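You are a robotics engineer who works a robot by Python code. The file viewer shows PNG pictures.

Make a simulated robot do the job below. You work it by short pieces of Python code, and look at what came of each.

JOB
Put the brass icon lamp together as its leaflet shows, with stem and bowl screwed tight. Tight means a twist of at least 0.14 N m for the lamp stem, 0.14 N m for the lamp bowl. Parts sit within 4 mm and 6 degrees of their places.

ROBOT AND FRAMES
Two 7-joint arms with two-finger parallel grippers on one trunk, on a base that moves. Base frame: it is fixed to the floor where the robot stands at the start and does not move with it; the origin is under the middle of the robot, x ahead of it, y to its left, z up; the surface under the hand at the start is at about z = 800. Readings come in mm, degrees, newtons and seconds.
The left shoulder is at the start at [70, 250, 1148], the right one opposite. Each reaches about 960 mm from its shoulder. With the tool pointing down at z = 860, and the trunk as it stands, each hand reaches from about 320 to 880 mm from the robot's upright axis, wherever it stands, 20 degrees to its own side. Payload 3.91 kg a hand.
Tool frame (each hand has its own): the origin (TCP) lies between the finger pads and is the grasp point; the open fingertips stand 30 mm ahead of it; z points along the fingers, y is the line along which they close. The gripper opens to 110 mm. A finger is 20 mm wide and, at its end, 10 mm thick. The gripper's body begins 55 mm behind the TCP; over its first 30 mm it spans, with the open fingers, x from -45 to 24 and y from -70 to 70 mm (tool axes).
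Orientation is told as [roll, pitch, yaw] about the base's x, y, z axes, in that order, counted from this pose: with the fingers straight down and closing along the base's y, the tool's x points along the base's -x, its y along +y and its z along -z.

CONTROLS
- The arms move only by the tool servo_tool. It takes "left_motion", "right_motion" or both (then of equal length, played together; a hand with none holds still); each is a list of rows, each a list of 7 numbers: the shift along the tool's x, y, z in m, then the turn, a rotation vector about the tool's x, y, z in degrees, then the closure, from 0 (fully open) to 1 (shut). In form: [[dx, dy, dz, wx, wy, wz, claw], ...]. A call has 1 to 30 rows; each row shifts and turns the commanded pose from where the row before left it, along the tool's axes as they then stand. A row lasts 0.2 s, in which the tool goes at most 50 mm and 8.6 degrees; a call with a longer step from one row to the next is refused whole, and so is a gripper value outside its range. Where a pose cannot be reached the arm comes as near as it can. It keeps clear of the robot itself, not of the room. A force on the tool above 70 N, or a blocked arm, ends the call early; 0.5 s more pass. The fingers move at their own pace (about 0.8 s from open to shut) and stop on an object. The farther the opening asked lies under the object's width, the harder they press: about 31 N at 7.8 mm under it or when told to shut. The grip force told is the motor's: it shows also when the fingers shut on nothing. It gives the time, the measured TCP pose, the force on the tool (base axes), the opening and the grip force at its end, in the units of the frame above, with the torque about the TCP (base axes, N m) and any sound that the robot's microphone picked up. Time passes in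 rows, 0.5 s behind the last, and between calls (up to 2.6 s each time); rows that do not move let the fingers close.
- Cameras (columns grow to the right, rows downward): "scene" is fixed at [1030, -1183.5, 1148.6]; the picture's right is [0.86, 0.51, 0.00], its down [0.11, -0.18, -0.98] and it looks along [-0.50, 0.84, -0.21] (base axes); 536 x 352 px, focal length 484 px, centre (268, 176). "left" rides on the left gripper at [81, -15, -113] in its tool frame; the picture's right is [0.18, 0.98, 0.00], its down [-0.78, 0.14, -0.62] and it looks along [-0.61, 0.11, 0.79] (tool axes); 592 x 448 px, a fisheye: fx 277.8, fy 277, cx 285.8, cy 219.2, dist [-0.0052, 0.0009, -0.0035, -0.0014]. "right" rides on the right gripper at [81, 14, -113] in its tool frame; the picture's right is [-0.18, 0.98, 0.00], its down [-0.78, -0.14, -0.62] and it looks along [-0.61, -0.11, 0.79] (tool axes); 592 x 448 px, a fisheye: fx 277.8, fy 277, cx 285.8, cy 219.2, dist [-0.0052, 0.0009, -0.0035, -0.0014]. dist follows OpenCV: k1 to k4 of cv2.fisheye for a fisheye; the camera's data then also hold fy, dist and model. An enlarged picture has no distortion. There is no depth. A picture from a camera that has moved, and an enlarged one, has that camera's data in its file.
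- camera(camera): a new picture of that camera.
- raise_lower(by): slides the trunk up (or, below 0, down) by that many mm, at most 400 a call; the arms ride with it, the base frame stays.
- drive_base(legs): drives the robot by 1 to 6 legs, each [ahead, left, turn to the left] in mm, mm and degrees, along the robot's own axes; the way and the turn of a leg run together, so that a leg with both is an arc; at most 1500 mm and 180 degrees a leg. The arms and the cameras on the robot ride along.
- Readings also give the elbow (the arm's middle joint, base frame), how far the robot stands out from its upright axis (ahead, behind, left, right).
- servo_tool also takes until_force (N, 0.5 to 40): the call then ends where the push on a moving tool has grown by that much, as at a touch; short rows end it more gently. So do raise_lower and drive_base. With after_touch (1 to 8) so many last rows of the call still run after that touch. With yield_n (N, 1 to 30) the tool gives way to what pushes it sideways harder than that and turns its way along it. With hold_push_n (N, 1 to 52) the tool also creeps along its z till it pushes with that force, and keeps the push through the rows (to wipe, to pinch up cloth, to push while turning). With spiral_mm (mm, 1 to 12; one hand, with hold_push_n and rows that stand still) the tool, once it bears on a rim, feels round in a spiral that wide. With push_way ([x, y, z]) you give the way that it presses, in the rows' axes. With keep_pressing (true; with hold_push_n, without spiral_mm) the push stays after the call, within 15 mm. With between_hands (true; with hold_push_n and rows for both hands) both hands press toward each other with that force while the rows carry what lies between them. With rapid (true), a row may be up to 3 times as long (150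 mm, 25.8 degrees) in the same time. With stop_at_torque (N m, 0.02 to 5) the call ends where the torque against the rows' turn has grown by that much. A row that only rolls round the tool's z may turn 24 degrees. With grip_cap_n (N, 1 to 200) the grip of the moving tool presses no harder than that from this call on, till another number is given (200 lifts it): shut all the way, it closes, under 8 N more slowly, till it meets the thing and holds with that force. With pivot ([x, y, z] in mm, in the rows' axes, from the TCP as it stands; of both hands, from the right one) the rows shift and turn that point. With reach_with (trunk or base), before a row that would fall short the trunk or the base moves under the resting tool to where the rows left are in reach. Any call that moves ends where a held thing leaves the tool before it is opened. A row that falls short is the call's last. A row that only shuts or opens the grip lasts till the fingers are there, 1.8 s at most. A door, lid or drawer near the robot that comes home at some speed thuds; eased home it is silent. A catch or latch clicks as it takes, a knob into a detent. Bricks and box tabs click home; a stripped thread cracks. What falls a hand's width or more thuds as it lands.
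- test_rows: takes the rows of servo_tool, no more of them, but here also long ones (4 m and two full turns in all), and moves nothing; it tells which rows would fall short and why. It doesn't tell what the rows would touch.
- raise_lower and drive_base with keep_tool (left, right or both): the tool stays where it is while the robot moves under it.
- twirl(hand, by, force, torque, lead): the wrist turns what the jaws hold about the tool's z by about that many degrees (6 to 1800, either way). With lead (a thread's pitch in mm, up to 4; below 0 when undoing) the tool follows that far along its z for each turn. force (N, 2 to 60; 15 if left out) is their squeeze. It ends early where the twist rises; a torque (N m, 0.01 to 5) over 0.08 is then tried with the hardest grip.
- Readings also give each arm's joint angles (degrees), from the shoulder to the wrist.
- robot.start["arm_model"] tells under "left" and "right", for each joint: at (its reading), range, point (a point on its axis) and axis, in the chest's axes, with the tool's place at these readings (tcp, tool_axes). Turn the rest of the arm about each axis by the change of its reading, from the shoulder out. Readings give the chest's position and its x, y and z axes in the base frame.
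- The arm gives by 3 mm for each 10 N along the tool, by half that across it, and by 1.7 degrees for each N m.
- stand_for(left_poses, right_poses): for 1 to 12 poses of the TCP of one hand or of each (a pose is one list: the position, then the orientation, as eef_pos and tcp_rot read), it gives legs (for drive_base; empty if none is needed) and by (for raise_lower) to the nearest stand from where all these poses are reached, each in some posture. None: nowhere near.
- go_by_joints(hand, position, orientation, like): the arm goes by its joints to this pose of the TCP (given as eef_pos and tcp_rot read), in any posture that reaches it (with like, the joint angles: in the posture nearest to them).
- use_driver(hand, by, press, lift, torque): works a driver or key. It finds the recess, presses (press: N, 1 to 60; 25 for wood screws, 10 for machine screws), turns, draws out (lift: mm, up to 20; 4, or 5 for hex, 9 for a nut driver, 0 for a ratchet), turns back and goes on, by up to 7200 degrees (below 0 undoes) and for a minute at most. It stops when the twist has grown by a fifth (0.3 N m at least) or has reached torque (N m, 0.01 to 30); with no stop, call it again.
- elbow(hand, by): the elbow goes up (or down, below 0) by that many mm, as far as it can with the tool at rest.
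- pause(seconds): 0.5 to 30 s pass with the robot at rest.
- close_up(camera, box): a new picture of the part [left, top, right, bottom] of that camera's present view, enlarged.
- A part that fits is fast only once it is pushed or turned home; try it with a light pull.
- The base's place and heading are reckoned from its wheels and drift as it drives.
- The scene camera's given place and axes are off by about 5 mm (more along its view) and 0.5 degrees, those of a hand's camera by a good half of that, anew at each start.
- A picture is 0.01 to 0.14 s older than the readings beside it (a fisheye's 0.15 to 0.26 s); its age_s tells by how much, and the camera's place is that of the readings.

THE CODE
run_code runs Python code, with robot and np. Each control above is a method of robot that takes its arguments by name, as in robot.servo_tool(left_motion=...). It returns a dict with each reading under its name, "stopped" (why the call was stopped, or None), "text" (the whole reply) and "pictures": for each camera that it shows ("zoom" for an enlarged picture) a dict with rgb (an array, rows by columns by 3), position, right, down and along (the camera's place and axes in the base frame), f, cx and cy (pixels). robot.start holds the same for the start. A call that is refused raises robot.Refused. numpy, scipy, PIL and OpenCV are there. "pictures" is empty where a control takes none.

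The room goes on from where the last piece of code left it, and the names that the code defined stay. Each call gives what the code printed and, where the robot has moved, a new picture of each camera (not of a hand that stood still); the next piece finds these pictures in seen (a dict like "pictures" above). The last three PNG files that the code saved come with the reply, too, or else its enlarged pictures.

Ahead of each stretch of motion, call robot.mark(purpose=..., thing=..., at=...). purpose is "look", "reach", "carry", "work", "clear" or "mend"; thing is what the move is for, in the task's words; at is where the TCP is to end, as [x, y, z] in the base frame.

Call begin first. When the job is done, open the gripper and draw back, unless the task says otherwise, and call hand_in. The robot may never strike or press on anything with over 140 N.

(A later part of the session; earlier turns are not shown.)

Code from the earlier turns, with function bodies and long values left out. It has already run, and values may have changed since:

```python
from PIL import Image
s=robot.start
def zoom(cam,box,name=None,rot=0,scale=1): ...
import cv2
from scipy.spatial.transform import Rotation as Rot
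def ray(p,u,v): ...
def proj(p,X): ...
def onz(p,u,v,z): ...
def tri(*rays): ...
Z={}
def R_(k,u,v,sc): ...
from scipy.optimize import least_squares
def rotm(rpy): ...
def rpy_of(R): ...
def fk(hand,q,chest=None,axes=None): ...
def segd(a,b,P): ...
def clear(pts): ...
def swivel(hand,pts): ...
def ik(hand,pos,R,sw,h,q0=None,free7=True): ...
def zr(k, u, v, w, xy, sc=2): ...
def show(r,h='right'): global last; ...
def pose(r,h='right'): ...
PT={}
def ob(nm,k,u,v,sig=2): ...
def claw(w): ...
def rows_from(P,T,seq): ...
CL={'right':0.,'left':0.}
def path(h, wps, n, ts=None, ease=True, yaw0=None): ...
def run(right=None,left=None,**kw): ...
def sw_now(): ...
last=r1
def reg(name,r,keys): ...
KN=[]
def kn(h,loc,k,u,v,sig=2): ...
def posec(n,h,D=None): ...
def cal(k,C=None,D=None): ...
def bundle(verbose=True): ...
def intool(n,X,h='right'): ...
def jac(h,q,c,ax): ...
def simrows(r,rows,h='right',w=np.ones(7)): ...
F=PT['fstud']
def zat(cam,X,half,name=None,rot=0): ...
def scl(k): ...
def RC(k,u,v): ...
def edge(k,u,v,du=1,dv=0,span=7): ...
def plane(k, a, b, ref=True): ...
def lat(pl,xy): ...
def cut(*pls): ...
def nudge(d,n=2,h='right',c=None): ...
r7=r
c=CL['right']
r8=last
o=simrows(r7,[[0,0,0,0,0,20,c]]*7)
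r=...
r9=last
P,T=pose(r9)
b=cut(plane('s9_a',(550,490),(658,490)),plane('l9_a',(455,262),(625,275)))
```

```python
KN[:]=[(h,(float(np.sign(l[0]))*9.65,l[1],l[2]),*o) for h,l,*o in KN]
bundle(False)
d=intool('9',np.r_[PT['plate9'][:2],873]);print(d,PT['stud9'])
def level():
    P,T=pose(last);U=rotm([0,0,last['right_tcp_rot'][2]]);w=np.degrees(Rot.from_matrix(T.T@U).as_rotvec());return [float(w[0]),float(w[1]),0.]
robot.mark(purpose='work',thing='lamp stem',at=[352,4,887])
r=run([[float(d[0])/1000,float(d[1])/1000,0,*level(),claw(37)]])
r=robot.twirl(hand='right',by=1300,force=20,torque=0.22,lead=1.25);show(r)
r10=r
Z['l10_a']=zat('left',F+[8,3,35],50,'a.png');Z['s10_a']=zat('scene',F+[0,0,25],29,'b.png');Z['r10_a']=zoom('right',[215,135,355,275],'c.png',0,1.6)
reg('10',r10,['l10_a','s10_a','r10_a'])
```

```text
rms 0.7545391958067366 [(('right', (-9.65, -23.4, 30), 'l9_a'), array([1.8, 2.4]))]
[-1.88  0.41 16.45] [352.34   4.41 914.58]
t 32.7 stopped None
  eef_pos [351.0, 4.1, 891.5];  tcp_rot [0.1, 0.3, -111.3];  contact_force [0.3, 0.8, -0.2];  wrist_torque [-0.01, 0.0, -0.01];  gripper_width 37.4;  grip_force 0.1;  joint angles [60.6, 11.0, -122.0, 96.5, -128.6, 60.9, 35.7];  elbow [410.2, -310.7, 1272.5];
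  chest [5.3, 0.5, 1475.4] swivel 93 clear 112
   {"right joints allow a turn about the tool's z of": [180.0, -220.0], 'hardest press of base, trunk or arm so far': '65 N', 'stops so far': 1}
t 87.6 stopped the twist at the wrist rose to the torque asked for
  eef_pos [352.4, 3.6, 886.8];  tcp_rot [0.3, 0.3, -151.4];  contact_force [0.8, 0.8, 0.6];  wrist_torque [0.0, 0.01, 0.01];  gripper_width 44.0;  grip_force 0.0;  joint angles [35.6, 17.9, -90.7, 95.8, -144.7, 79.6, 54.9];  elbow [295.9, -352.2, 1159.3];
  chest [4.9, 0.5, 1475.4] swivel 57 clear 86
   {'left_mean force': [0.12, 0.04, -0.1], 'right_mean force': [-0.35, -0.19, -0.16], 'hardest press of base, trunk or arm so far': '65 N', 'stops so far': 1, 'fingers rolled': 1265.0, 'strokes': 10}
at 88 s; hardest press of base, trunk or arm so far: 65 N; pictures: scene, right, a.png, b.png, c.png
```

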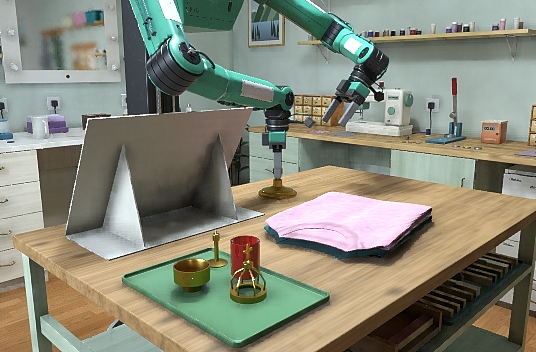

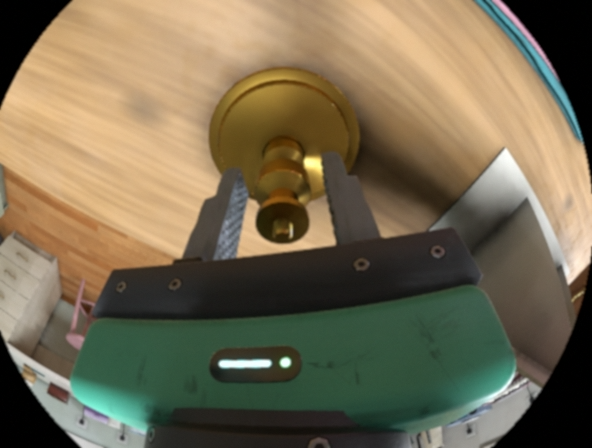

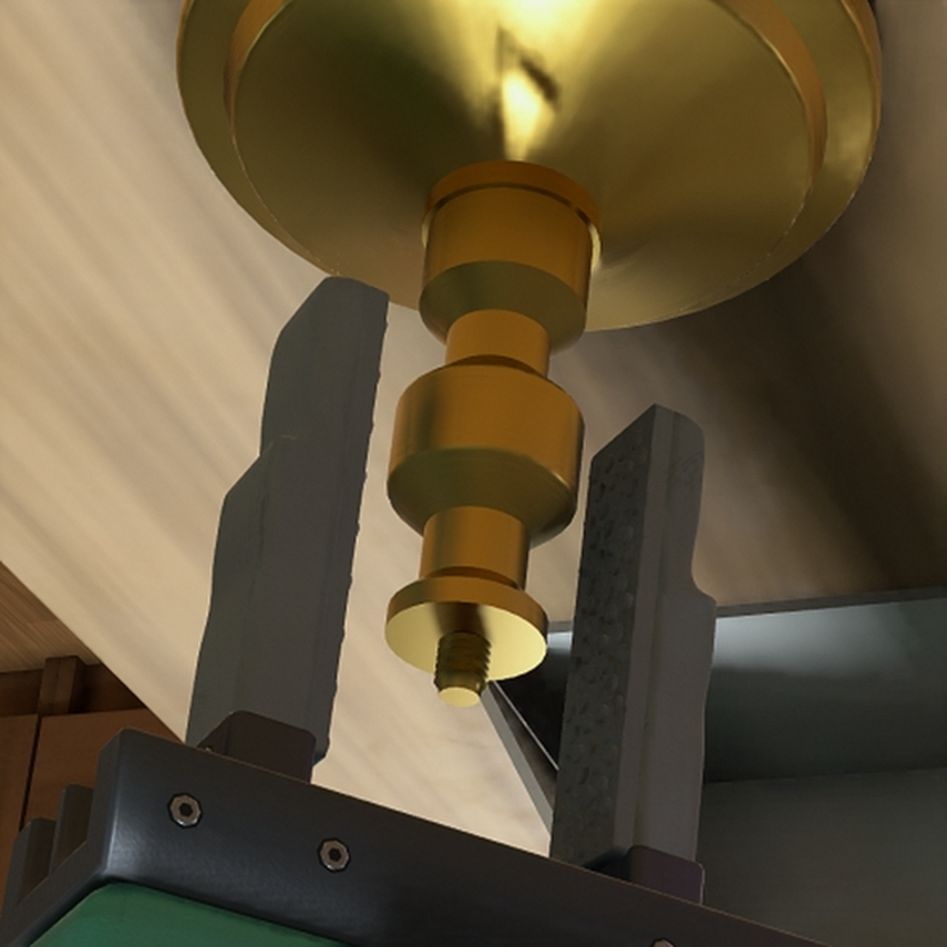

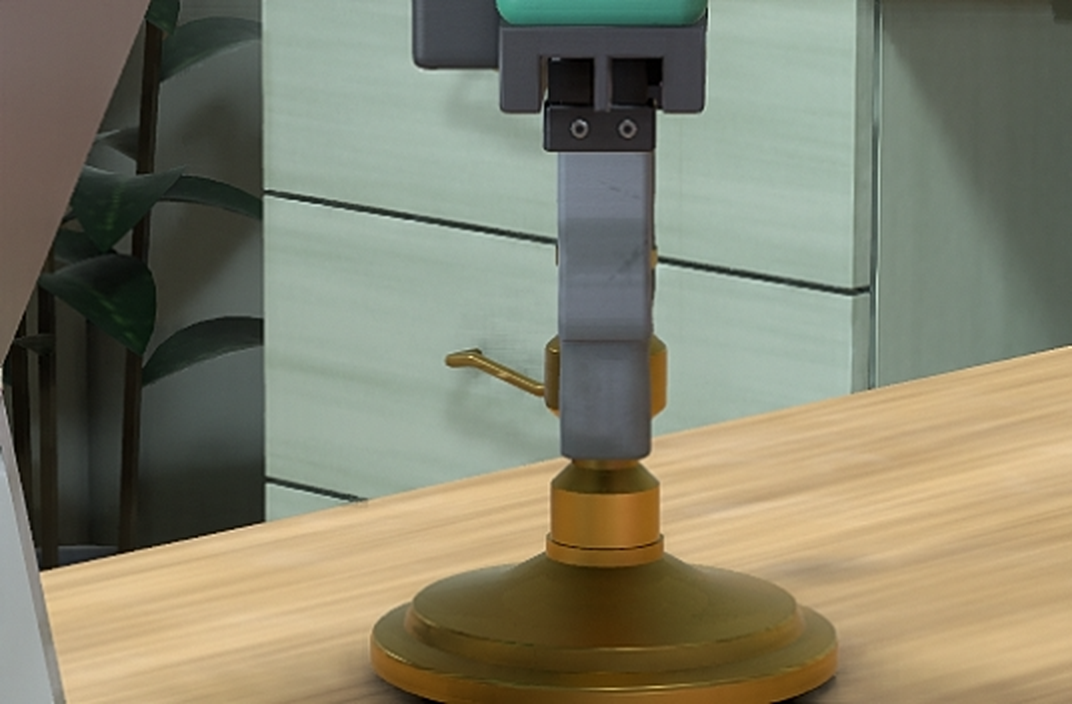

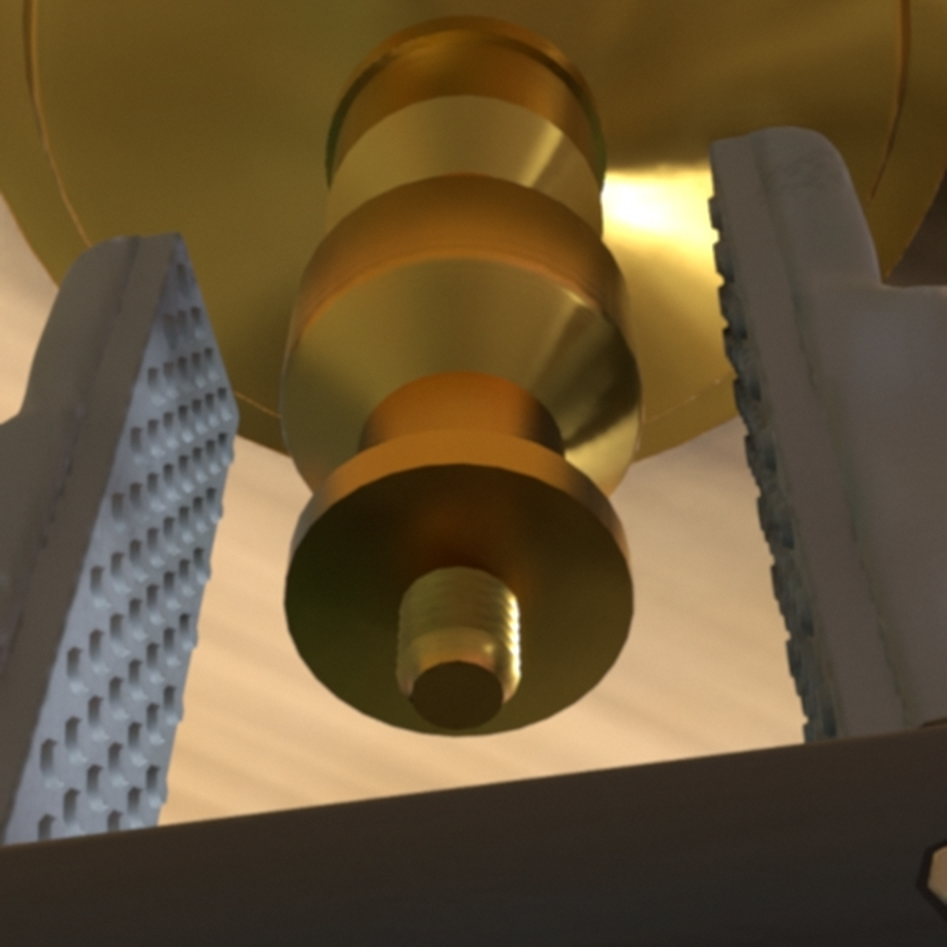

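```python
def circ(c,r,n=48):
    a=np.linspace(0,2*np.pi,n,endpoint=False);return np.array(c)+r*np.c_[np.cos(a),np.sin(a),0*a]
def fitcirc(keys,c,r,spans=(9,5,3),fixr=False):
    x=np.r_[c,r].astype(float)
    for span in spans:
        E=[]
        for k in keys:
            p=cal(k);uv=proj(p,circ(x[:3],x[3]))*scl(k);tg=np.roll(uv,-1,0)-np.roll(uv,1,0)
            nn=np.c_[tg[:,1],-tg[:,0]];nn/=np.linalg.norm(nn,axis=1)[:,None]
            e=np.array([edge(k,*a,*n,span=span) for a,n in zip(uv,nn)])
            H,W=np.array(p['rgb'].shape[:2])*scl(k)
            ok=(uv[:,0]>5)&(uv[:,0]<W-5)&(uv[:,1]>5)&(uv[:,1]<H-5)&(e[:,2]>.7)
            E.append((k,p,e[:,:2],nn,ok))
        f=lambda y:np.concatenate([((proj(p,circ(y[:3],y[3]))*scl(k)-e)*nn).sum(1)[ok] for k,p,e,nn,ok in E]+[np.ones(60)*(y[3]-r)*(10 if fixr else 0)])
        R=least_squares(f,x,loss='soft_l1',f_scale=1.5);x=R.x
    return x,np.median(abs(R.fun[:-60]))
def overlay(k,circs,name):
    sc=scl(k);im=cv2.resize(np.array(Z[k]['rgb']),None,fx=sc,fy=sc,interpolation=cv2.INTER_CUBIC)
    for c,r in circs:
        for u,v in proj(cal(k),circ(c,r,60))*sc: cv2.circle(im,(int(u),int(v)),1,(0,255,255),-1)
    Image.fromarray(im).save(name)
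B,e=fitcirc(['r3_b','r1_b','s_1'],PT['bowl'],30,(12,6,4));print('bowl',B,e)
G,e=fitcirc(['r_tray','r1_b','s_1'],PT['glass'],25.5);print('glass',G,e)
CR,e=fitcirc(['r3_c','r1_a'],[639.3,-587.4,812],28.8,(12,6,4));print('crown ring',CR,e)
overlay('r3_b',[(B[:3],B[3])],'a.png');overlay('s_1',[(B[:3],B[3]),(G[:3],G[3])],'b.png')
def chk(rows,r=None):
    o=simrows(last if r is None else r,rows);A=np.array(rows)
    print('step',(1000*np.linalg.norm(A[:,:3],axis=1).max()).round(1),np.linalg.norm(A[:,3:6],axis=1).max().round(1),[(round(a[1]),round(a[2])) for a in o],o[-1][0].round())
    return min(a[2] for a in o)
for yw in (-140,-60):
    rows=path('right',[[352.4,4,945,0,0,-151,claw(46)],[375,-5,990,0,0,-148,claw(55)],[520,-100,1020,0,0,(-151*2+yw)/3,claw(80)],[575,-350,1010,0,0,(-151+3*yw)/4,claw(80)],[B[0],B[1]+15,945,0,0,yw,claw(80)],[B[0],B[1],900,0,0,yw,claw(80)]],28,ts=[.1,.2,.42,.66,.9,1])
    chk(rows)
```

```text
bowl [ 548.02 -612.87  843.57   28.91] 1.6949961880090572
glass [ 590.08 -521.55  865.03   25.26] 0.8123144683449303
crown ring [ 640.72 -587.91  817.04   28.47] 1.1699902698862017
step 50.5 1.4 [(57, 89), (57, 95), (57, 104), (58, 113), (59, 122), (60, 130), (61, 134), (63, 141), (66, 149), (68, 161), (69, 172), (71, 181), (73, 189), (75, 196), (78, 203), (81, 210), (83, 215), (86, 218), (88, 220), (91, 219), (94, 215), (97, 210), (99, 203), (100, 196), (100, 188), (101, 178), (101, 169), (101, 165)] [ 43.  55. -72.  51. -97.  56. -46.]
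step 50.5 6.6 [(57, 89), (57, 95), (57, 104), (58, 113), (59, 122), (60, 130), (62, 135), (65, 143), (68, 153), (71, 166), (74, 178), (76, 188), (78, 196), (81, 206), (84, 216), (87, 224), (90, 229), (93, 233), (95, 234), (98, 232), (101, 228), (103, 222), (106, 214), (107, 206), (108, 198), (108, 189), (109, 180), (109, 176)] [  48.   55.  -85.   51.  -90.   52. -125.]
at 88 s; hardest press of base, trunk or arm so far: 65 N; pictures: a.png, b.png
```

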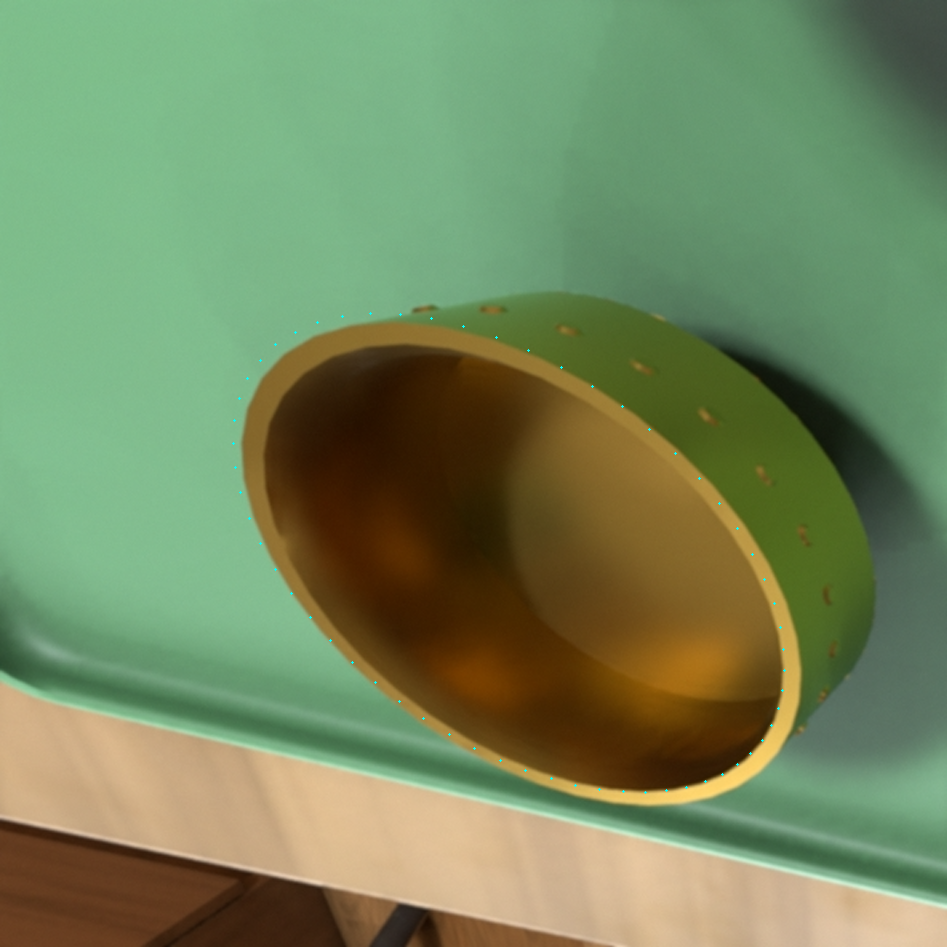

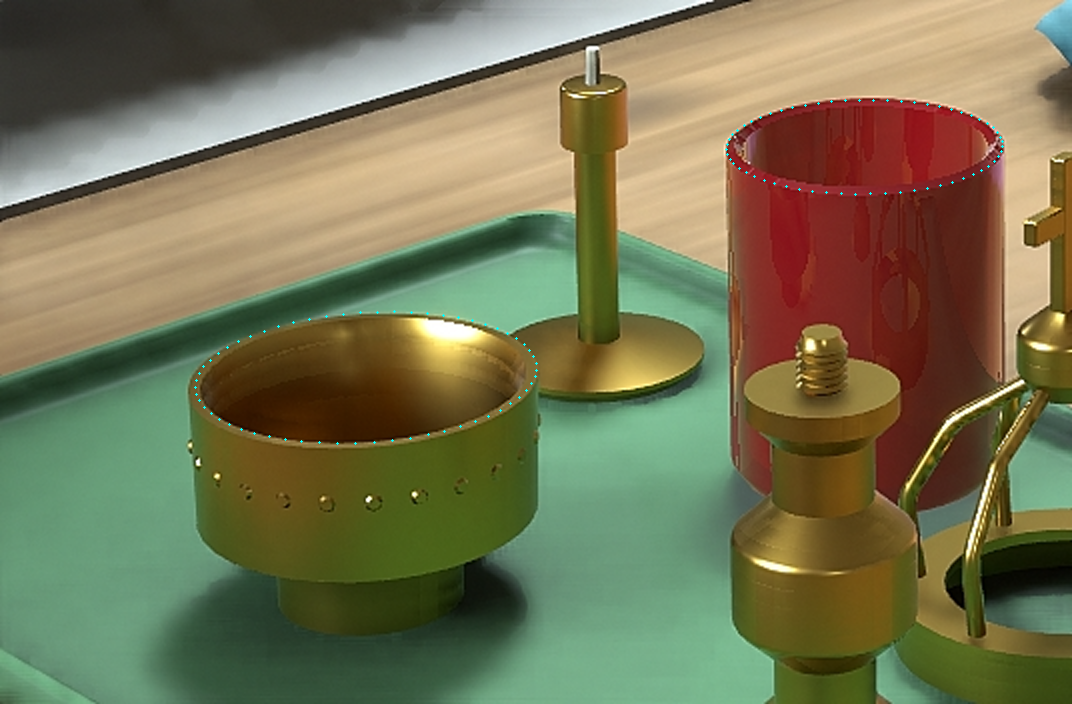

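```python
B=np.array([547.3,-613.2,842.5])
rows=path('right',[[352.4,4,945,0,0,-151,claw(46)],[375,-5,990,0,0,-149,claw(55)],[520,-100,1020,0,0,-146,claw(80)],[575,-350,1010,0,0,-143,claw(80)],[B[0],B[1]+15,945,0,0,-140,claw(80)],[B[0],B[1],882,0,0,-140,claw(80)]],30,ts=[.09,.18,.41,.65,.89,1])
assert chk(rows)>75
print(robot.test_rows(right_motion=rows[:-1]+[[0,0,.036,0,0,0,claw(80)]])['text'])
robot.mark(purpose='reach',thing='lamp bowl',at=[547.3,-613.2,852])
r=run(rows);r11=r
Z['s11_a']=zat('scene',B+[0,0,5],30,'a.png');Z['r11_a']=zoom('right',[175,60,395,280],'b.png',0,1.6)
reg('11',r11,['s11_a','r11_a'])
```

```text
step 47.2 0.9 [(57, 89), (57, 95), (57, 105), (58, 114), (59, 123), (60, 130), (61, 135), (63, 140), (65, 148), (67, 158), (69, 168), (70, 177), (72, 185), (74, 192), (76, 198), (78, 205), (81, 210), (83, 215), (86, 218), (88, 220), (91, 219), (93, 217), (96, 213), (98, 207), (99, 200), (100, 192), (101, 182), (101, 170), (101, 159), (101, 154)] [ 42.  52. -72.  48. -96.  55. -48.]
every row is in reach
t 94.6 stopped None
  eef_pos [551.1, -610.2, 879.1];  tcp_rot [0.1, 0.2, -139.5];  contact_force [0.0, 0.3, 0.1];  wrist_torque [0.0, 0.01, 0.01];  gripper_width 80.3;  grip_force 0.1;  joint angles [41.1, 52.1, -70.3, 47.9, -98.1, 55.5, -47.3];  elbow [247.3, -555.1, 1280.5];
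  chest [5.5, -0.7, 1474.8] swivel 99 clear 152
   {"right joints allow a turn about the tool's z of": [220.0, -120.0], 'hardest press of base, trunk or arm so far': '65 N', 'stops so far': 1}
at 95 s; hardest press of base, trunk or arm so far: 65 N; pictures: scene, right, a.png, b.png
```

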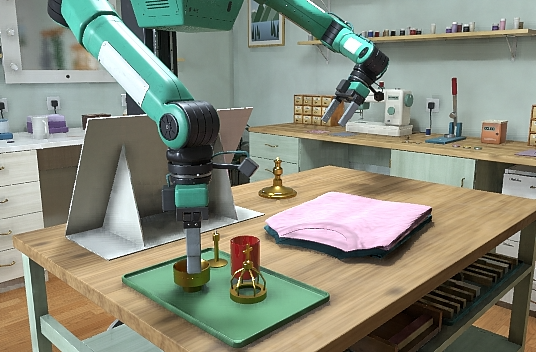

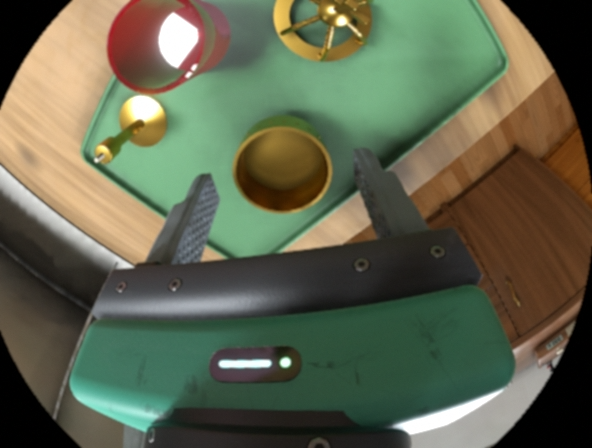

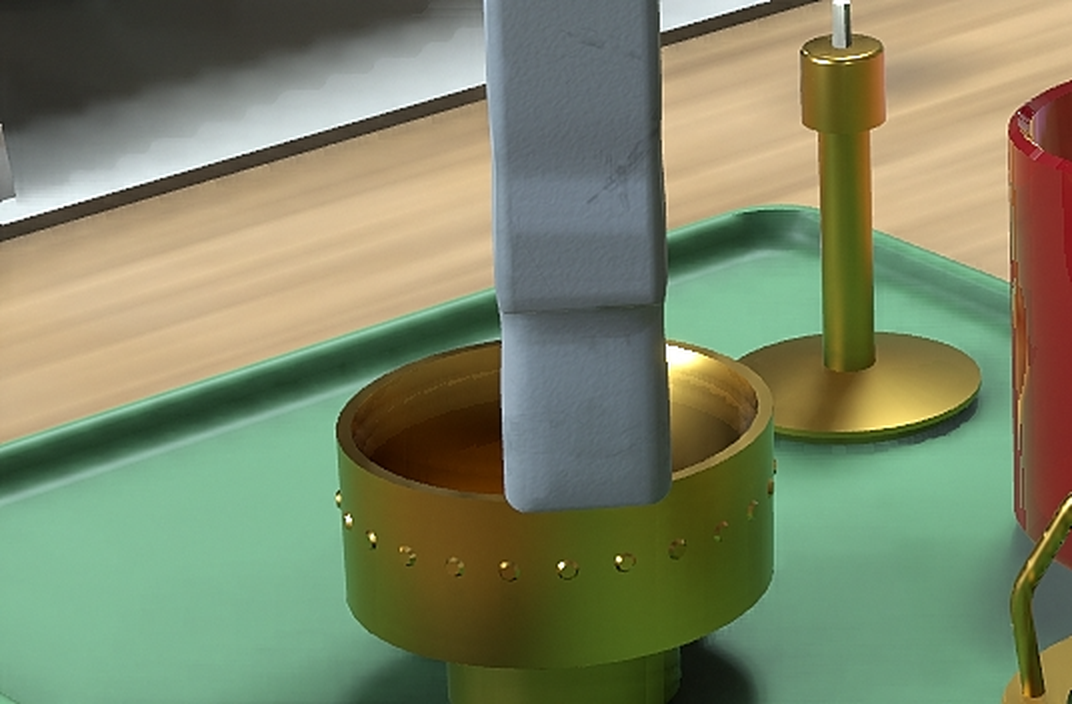

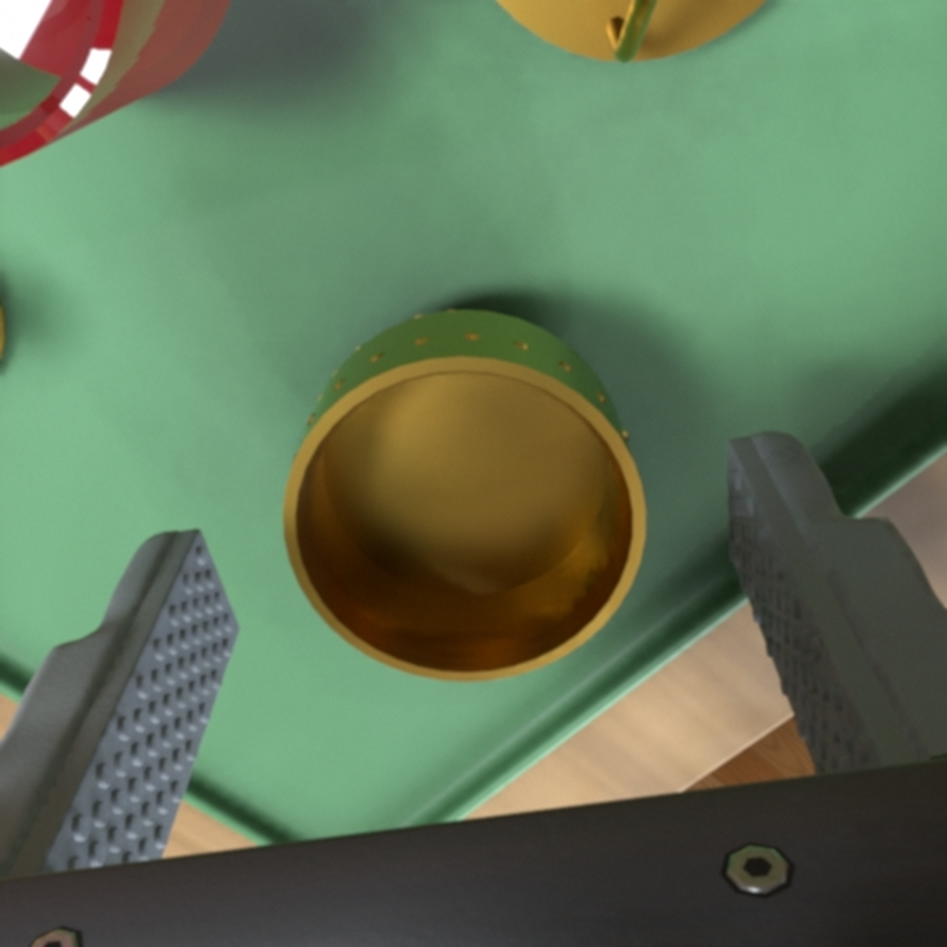

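```python
def fitpts(sets,c,r,fixr=False,fixz=False,ref=True):
    # a level circle through hand-picked edge points
    RR=[]
    for k,pts in sets:
        pts=np.array(pts,float);m=pts.mean(0)
        for a in pts:
            n=(a-m)/np.linalg.norm(a-m)
            if ref: a=edge(k,*a,*n,span=3)[:2]
            RR.append(RC(k,*a))
    def f(y):
        out=[]
        for o,d in RR:
            X=o+d*(y[2]-o[2])/d[2];e=X-y[:3];n=e/np.linalg.norm(e);t=np.cross([0,0,1],n);w=np.cross(t,d);w/=np.linalg.norm(w)
            out.append((np.linalg.norm(e)-y[3])*abs(w@n))
        return np.r_[out,(y[3]-r)*(30 if fixr else .01),(y[2]-c[2])*(30 if fixz else 0)]
    R=least_squares(f,np.r_[c,r]);return R.x,R.fun[:-2].std()
pb=[(284,515),(465,356),(647,520),(465,681),(337,404),(593,404),(592,635),(337,632)]
ps=[(336,428),(774,408),(450,351),(700,351),(450,492),(700,477),(380,470),(750,448)]
x,e=fitpts([('r11_a',pb),('s11_a',ps)],B,30);print(x,e,intool('11',x[:3]))
x2,e=fitpts([('r11_a',pb)],B,29.9,fixr=True);print(x2,e,intool('11',x2[:3]))
P,T=pose(r11)
plf=plane('s11_a',(502,400),(668,400));plb=plane('s11_a',(344,570),(774,545))
print('scene: finger',lat(plf,P+T@[0,45,20]),'bowl',lat(plb,x),lat(plb,P))
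Z['r11_b']=zoom('right',[85,0,240,170],'a.png',0,1.6);reg('11',r11,['r11_b'])
```

```text
[ 547.76 -611.7   842.39   29.62] 0.6523816467219551 [-3.65 -1.09 36.69]
[ 547.95 -611.6   841.4    29.9 ] 0.04760287460322312 [-3.43 -1.05 37.69]
scene: finger (0.85, 21.5) bowl (1.07, 58.6) (4.59, 58.5)
at 95 s; hardest press of base, trunk or arm so far: 65 N; pictures: a.png
```

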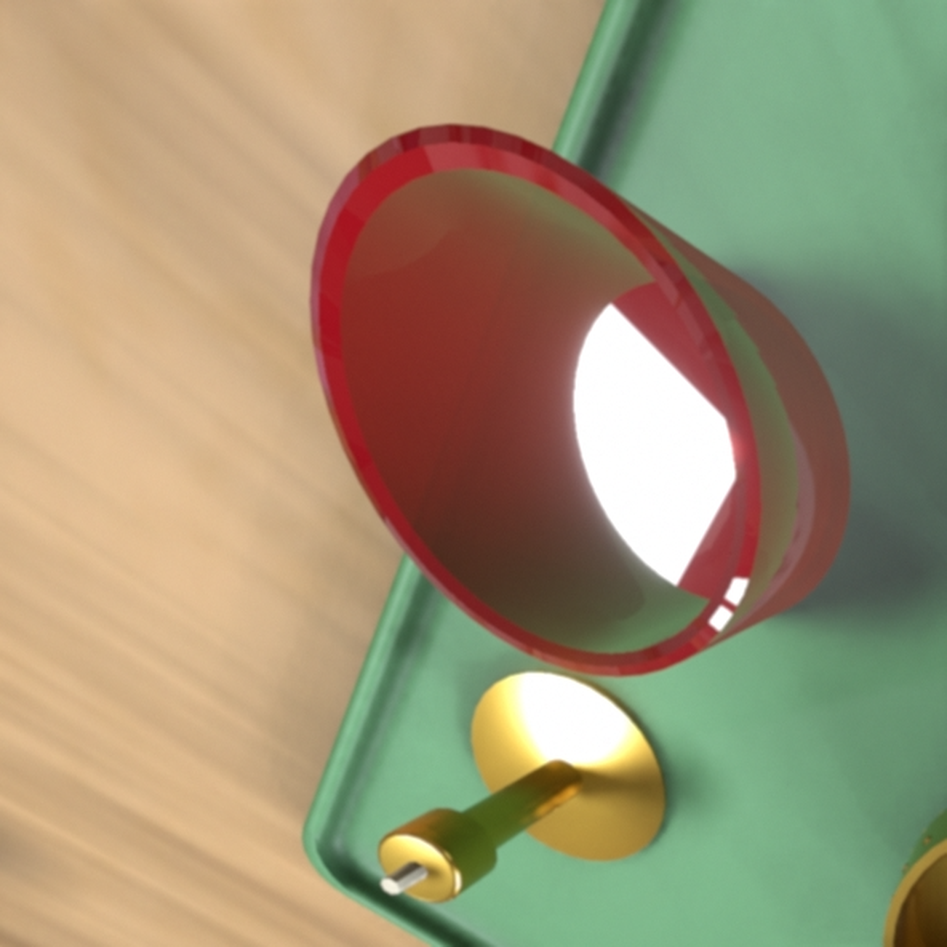

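```python
def trow(d,c,w=(0,0,0)): return [float(d[0])/1000,float(d[1])/1000,float(d[2])/1000,*map(float,w),float(c)]
robot.mark(purpose='reach',thing='lamp bowl',at=[547.7,-611.7,851])
r=run([trow((-1.8,-.5,5),claw(80)),trow((-1.8,-.55,10),claw(77)),trow((0,0,9),claw(74)),trow((0,0,4.5),claw(71)),trow((0,0,0),claw(67)),trow((0,0,0),claw(62)),trow((0,0,0),claw(50))])
r12=r
Z['s12_a']=zat('scene',B+[0,0,-8],30,'a.png');Z['r12_a']=zoom('right',[205,120,365,280],'b.png',0,1.6)
reg('12',r12,['s12_a','r12_a'])
```

```text
t 97.3 stopped None
  eef_pos [548.1, -612.3, 852.5];  tcp_rot [0.0, 0.2, -139.5];  contact_force [-0.2, -0.7, -0.2];  wrist_torque [0.03, 0.01, 0.0];  gripper_width 58.8;  grip_force 25.8;  joint angles [40.0, 48.5, -69.9, 41.5, -96.9, 53.4, -51.1];  elbow [254.4, -537.6, 1265.3];
  chest [5.6, -0.7, 1474.8] swivel 99 clear 134
   {'left_mean force': [0.11, 0.12, -0.04], 'right_mean force': [0.08, 0.14, 0.04], "right joints allow a turn about the tool's z of": [220.0, -120.0], 'hardest press of base, trunk or arm so far': '65 N', 'stops so far': 1}
at 97 s; hardest press of base, trunk or arm so far: 65 N; pictures: scene, right, a.png, b.png
```

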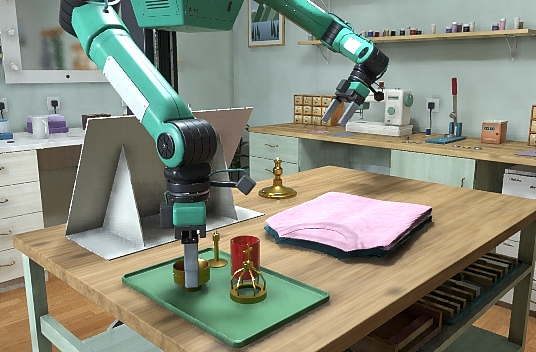

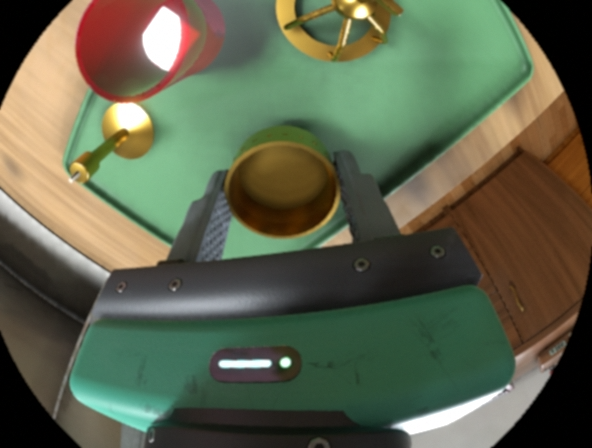

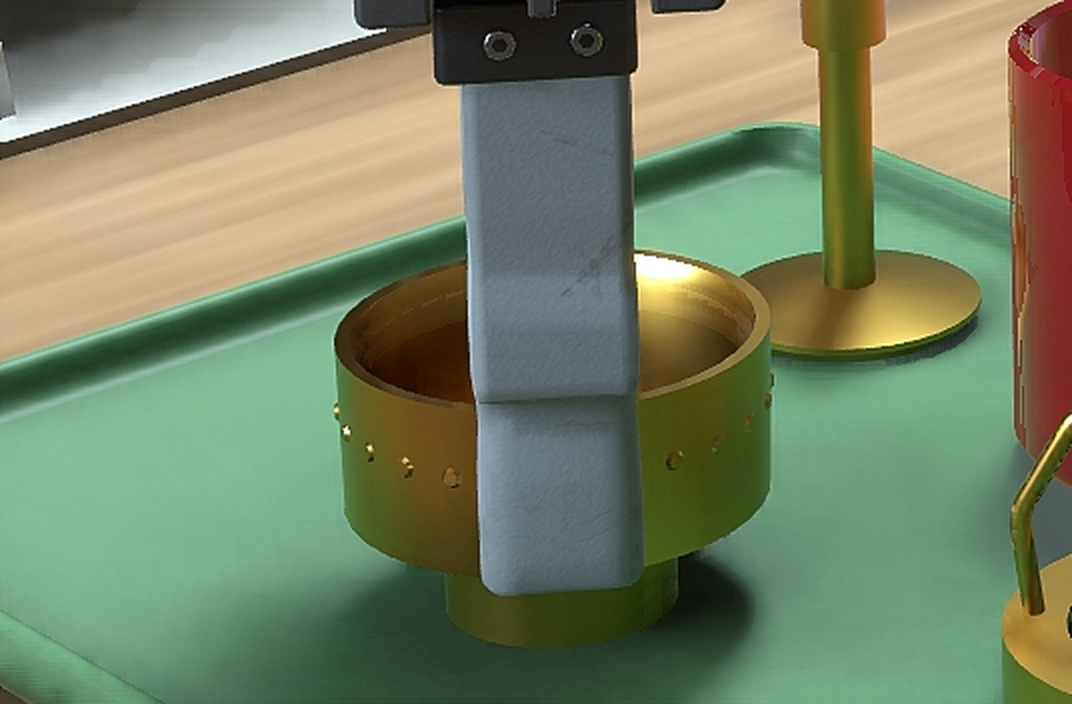

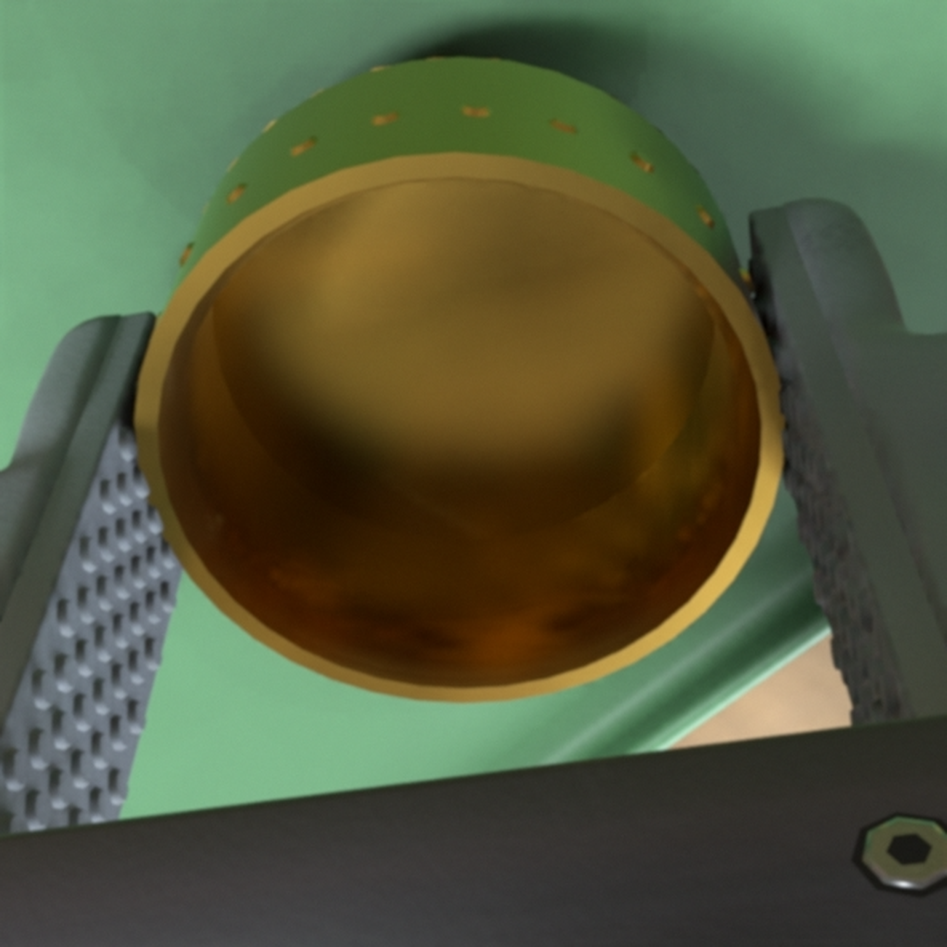

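```python
x2,e=fitpts([('r12_a',[(136,412),(460,153),(782,425),(460,703),(230,231),(690,233),(690,621),(230,612)])],B,29.9,fixr=True);print(intool('12',x2[:3]),e)
L=np.array([352.5,4.3]);c=CL['right']
rows=path('right',[[548,-612.3,915,0,0,-138,c],[550,-595,975,0,0,-125,c],[575,-350,1030,0,0,-75,c],[515,-100,1030,0,0,-20,c],[L[0]+15,L[1]-5,1005,0,0,24,c],[*L,972,0,0,30,c]],30,ts=[.11,.21,.45,.68,.91,1])
assert chk(rows)>90
print(robot.test_rows(right_motion=rows)['text'])
robot.mark(purpose='carry',thing='lamp bowl',at=[*L,955])
r=run(rows);r13=r
def views(n,z,hl=55,hs=29,rbox=None):
    X=np.r_[L,z];ks=['l%s_a'%n,'s%s_a'%n]
    Z[ks[0]]=zat('left',X,hl,'a.png');Z[ks[1]]=zat('scene',X,hs,'b.png')
    if rbox: ks.append('r%s_a'%n);Z[ks[2]]=zoom('right',rbox,'c.png',0,1.6)
    reg(str(n),last,ks)
views(13,905)
```

```text
[-1.54 -0.3  10.84] 0.1269062328244245
step 45.6 8.9 [(99, 138), (99, 147), (100, 159), (100, 172), (99, 186), (99, 200), (98, 211), (98, 218), (96, 224), (94, 229), (92, 233), (90, 234), (88, 234), (86, 232), (85, 228), (83, 223), (81, 217), (80, 209), (79, 201), (79, 195), (78, 190), (78, 183), (77, 176), (77, 171), (76, 167), (76, 164), (76, 159), (76, 152), (76, 144), (76, 141)] [  55.   18. -104.  107. -131.   79. -112.]
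every row is in reach
Traceback (most recent call last):
  File "code34", line 8, in <module>
    r=run(rows);r13=r
  File "code16", line 28, in run
    r=robot.servo_tool(**a,**kw)
Refused: row 16 steps farther than a row can; nothing moved
at 97 s; hardest press of base, trunk or arm so far: 65 N; pictures: scene
```

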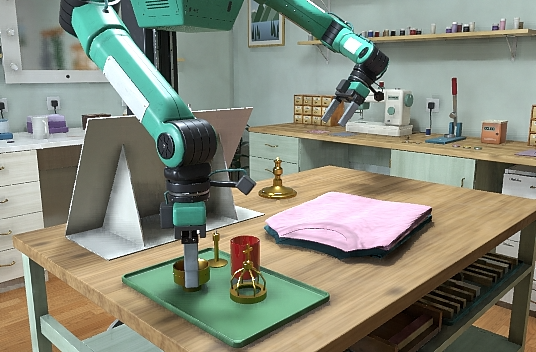

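```python
rows=path('right',[[548,-612.3,915,0,0,-136,c],[550,-595,975,0,0,-120,c],[575,-350,1030,0,0,-70,c],[515,-100,1030,0,0,-22,c],[L[0]+15,L[1]-5,1005,0,0,22,c],[*L,972,0,0,30,c]],30,ts=[.11,.21,.45,.68,.91,1])
assert chk(rows)>90
robot.mark(purpose='carry',thing='lamp bowl',at=[*L,955])
r=run(rows);r13=r
def views(n,z,hl=55,hs=29,rbox=None):
    X=np.r_[L,z];ks=['l%s_a'%n,'s%s_a'%n]
    Z[ks[0]]=zat('left',X,hl,'a.png');Z[ks[1]]=zat('scene',X,hs,'b.png')
    if rbox: ks.append('r%s_a'%n);Z[ks[2]]=zoom('right',rbox,'c.png',0,1.6)
    reg(str(n),last,ks)
views(13,905)
```

```text
step 45.6 7.7 [(99, 138), (99, 147), (100, 159), (100, 172), (99, 186), (99, 201), (99, 211), (98, 218), (96, 225), (94, 230), (92, 233), (90, 234), (88, 234), (86, 232), (85, 228), (83, 223), (81, 217), (80, 209), (79, 200), (78, 194), (77, 189), (77, 182), (76, 175), (76, 170), (75, 166), (75, 163), (75, 159), (75, 151), (76, 144), (76, 140)] [  55.   18. -104.  107. -131.   79. -112.]
t 104.5 stopped None
  eef_pos [354.4, 4.3, 972.8];  tcp_rot [0.1, 0.1, 29.9];  contact_force [0.3, 0.0, -2.3];  wrist_torque [0.0, -0.02, 0.0];  gripper_width 58.8;  grip_force 26.1;  joint angles [56.1, 17.9, -105.5, 107.4, -129.7, 77.9, -111.2];  elbow [386.5, -357.5, 1252.9];
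  chest [5.7, 1.7, 1474.5] swivel 78 clear 144
   {"right joints allow a turn about the tool's z of": [320.0, -90.0], 'hardest press of base, trunk or arm so far': '65 N', 'stops so far': 1}
at 104 s; hardest press of base, trunk or arm so far: 65 N; pictures: scene, right, a.png, b.png
```

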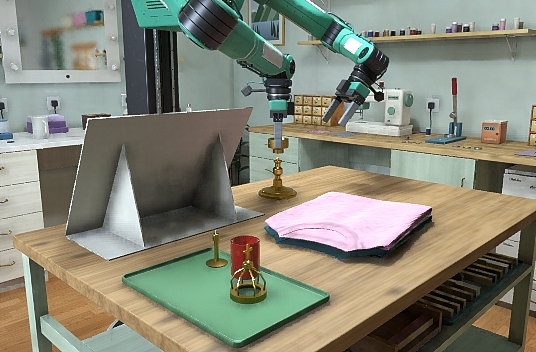

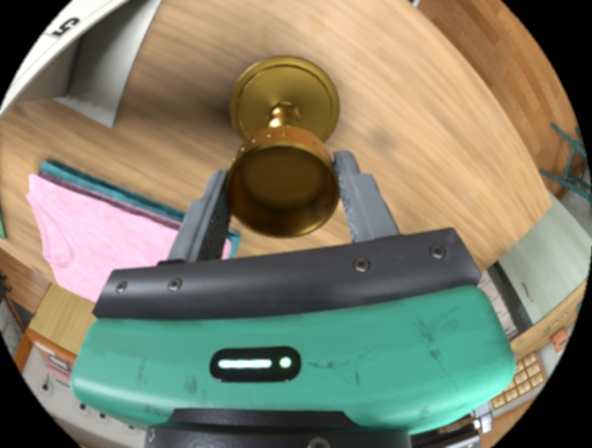

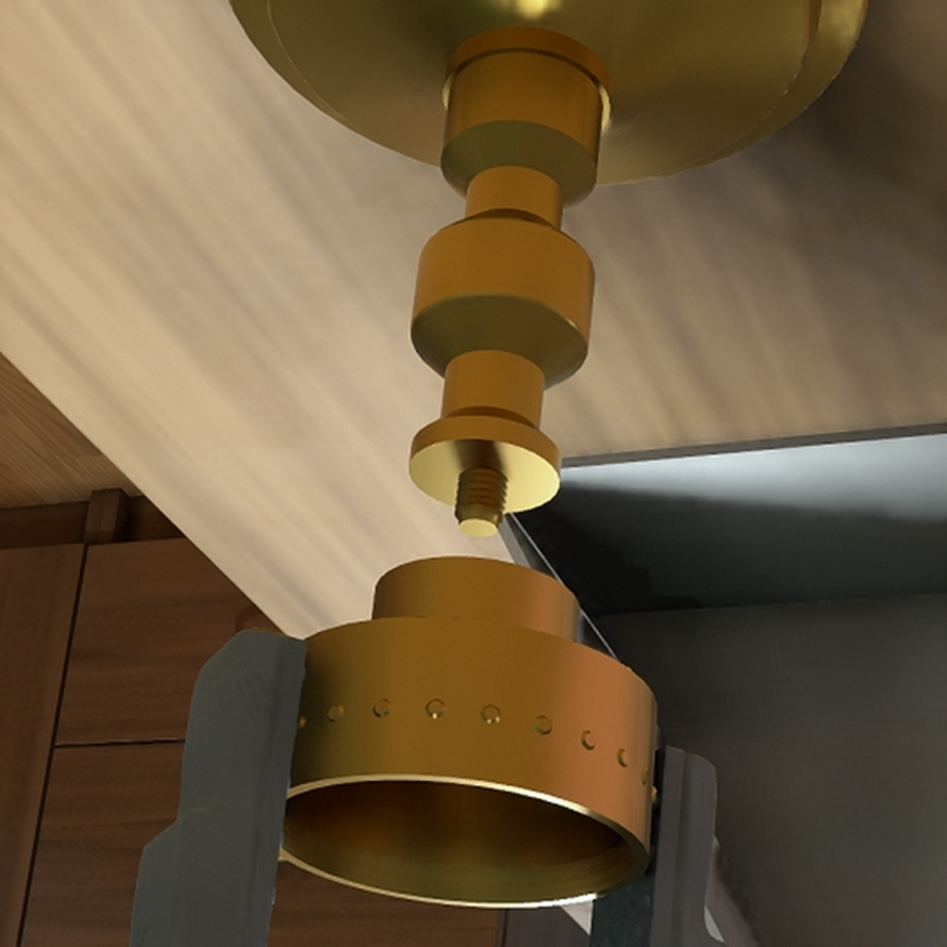

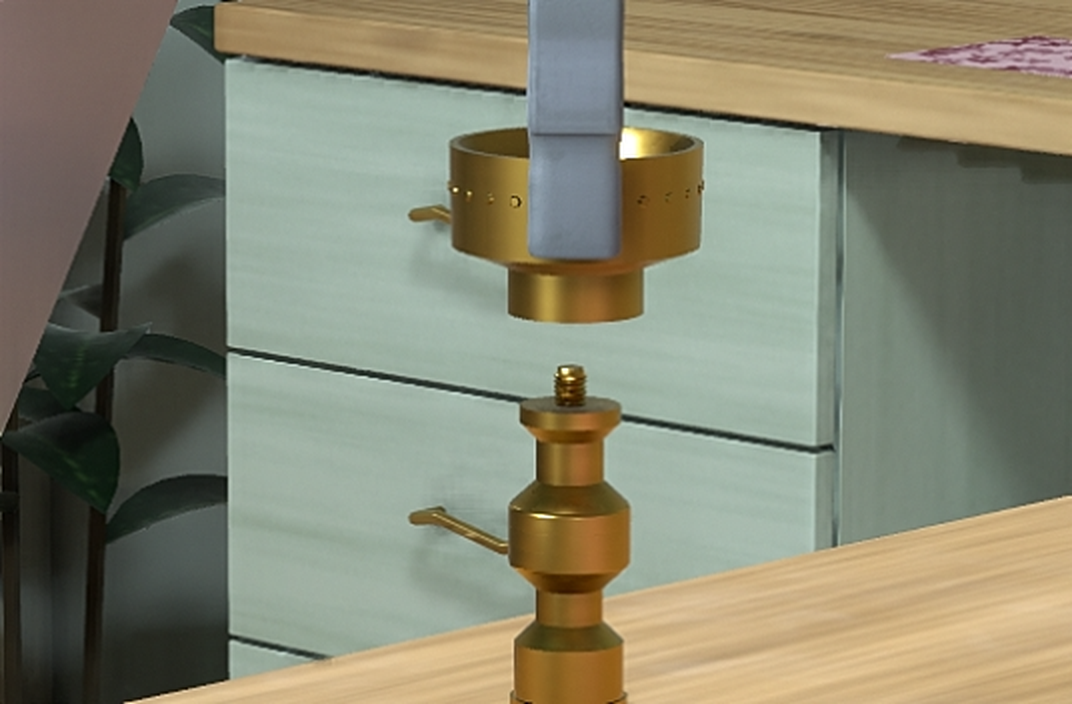

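```python
a=cut(plane('s13_a',(537,462),(604,462)),plane('l13_a',(443,392),(543,400)));print('neck',a)
a2=cut(plane('s13_a',(509,535),(630,535)),plane('l13_a',(414,300),(592,315)));print('knob',a2)
b=cut(plane('s13_a',(508,292),(644,292)),plane('l13_a',(373,608),(581,626)));print('boss',b)
d=(a[0]+a2[0])/2-b[0];print(d)
assert np.linalg.norm(d)<4
robot.mark(purpose='carry',thing='lamp bowl',at=[*L,955])
r=run(nudge([d[0],d[1],-8],2)+nudge([0,0,-16],8),until_force=4);r14=r
views(14,905)
```

```text
neck (array([352.82,   4.51]), [(0.0, 16.0), (-0.0, 15.8)])
knob (array([352.81,   4.47]), [(0.0, 28.8), (-0.0, 28.7)])
boss (array([354.32,   4.14]), [(-0.0, 31.8), (0.0, 32.3)])
[-1.5   0.35]
t 106.5 stopped stopped in row 8 (right hand): the force on the tool changed by as much as was asked; the commanded pose now lies on the row's line, as far along as the tool got
  eef_pos [351.7, 3.7, 956.2];  tcp_rot [0.0, 0.1, 29.9];  contact_force [-1.4, -0.7, -1.3];  wrist_torque [-0.03, -0.04, -0.02];  gripper_width 58.8;  grip_force 25.7;  joint angles [55.0, 17.4, -106.5, 105.4, -130.8, 76.4, -111.6];  elbow [381.5, -352.9, 1249.3];
  chest [5.7, 1.8, 1474.5] swivel 78 clear 133
   {"right joints allow a turn about the tool's z of": [320.0, -90.0], 'hardest press of base, trunk or arm so far': '65 N', 'stops so far': 1, 'stopped in row 8 (right hand)': "the force on the tool changed by as much as was asked; the commanded pose now lies on the row's line, as far along as the tool got"}
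at 107 s; hardest press of base, trunk or arm so far: 65 N; pictures: scene, right, a.png, b.png
```

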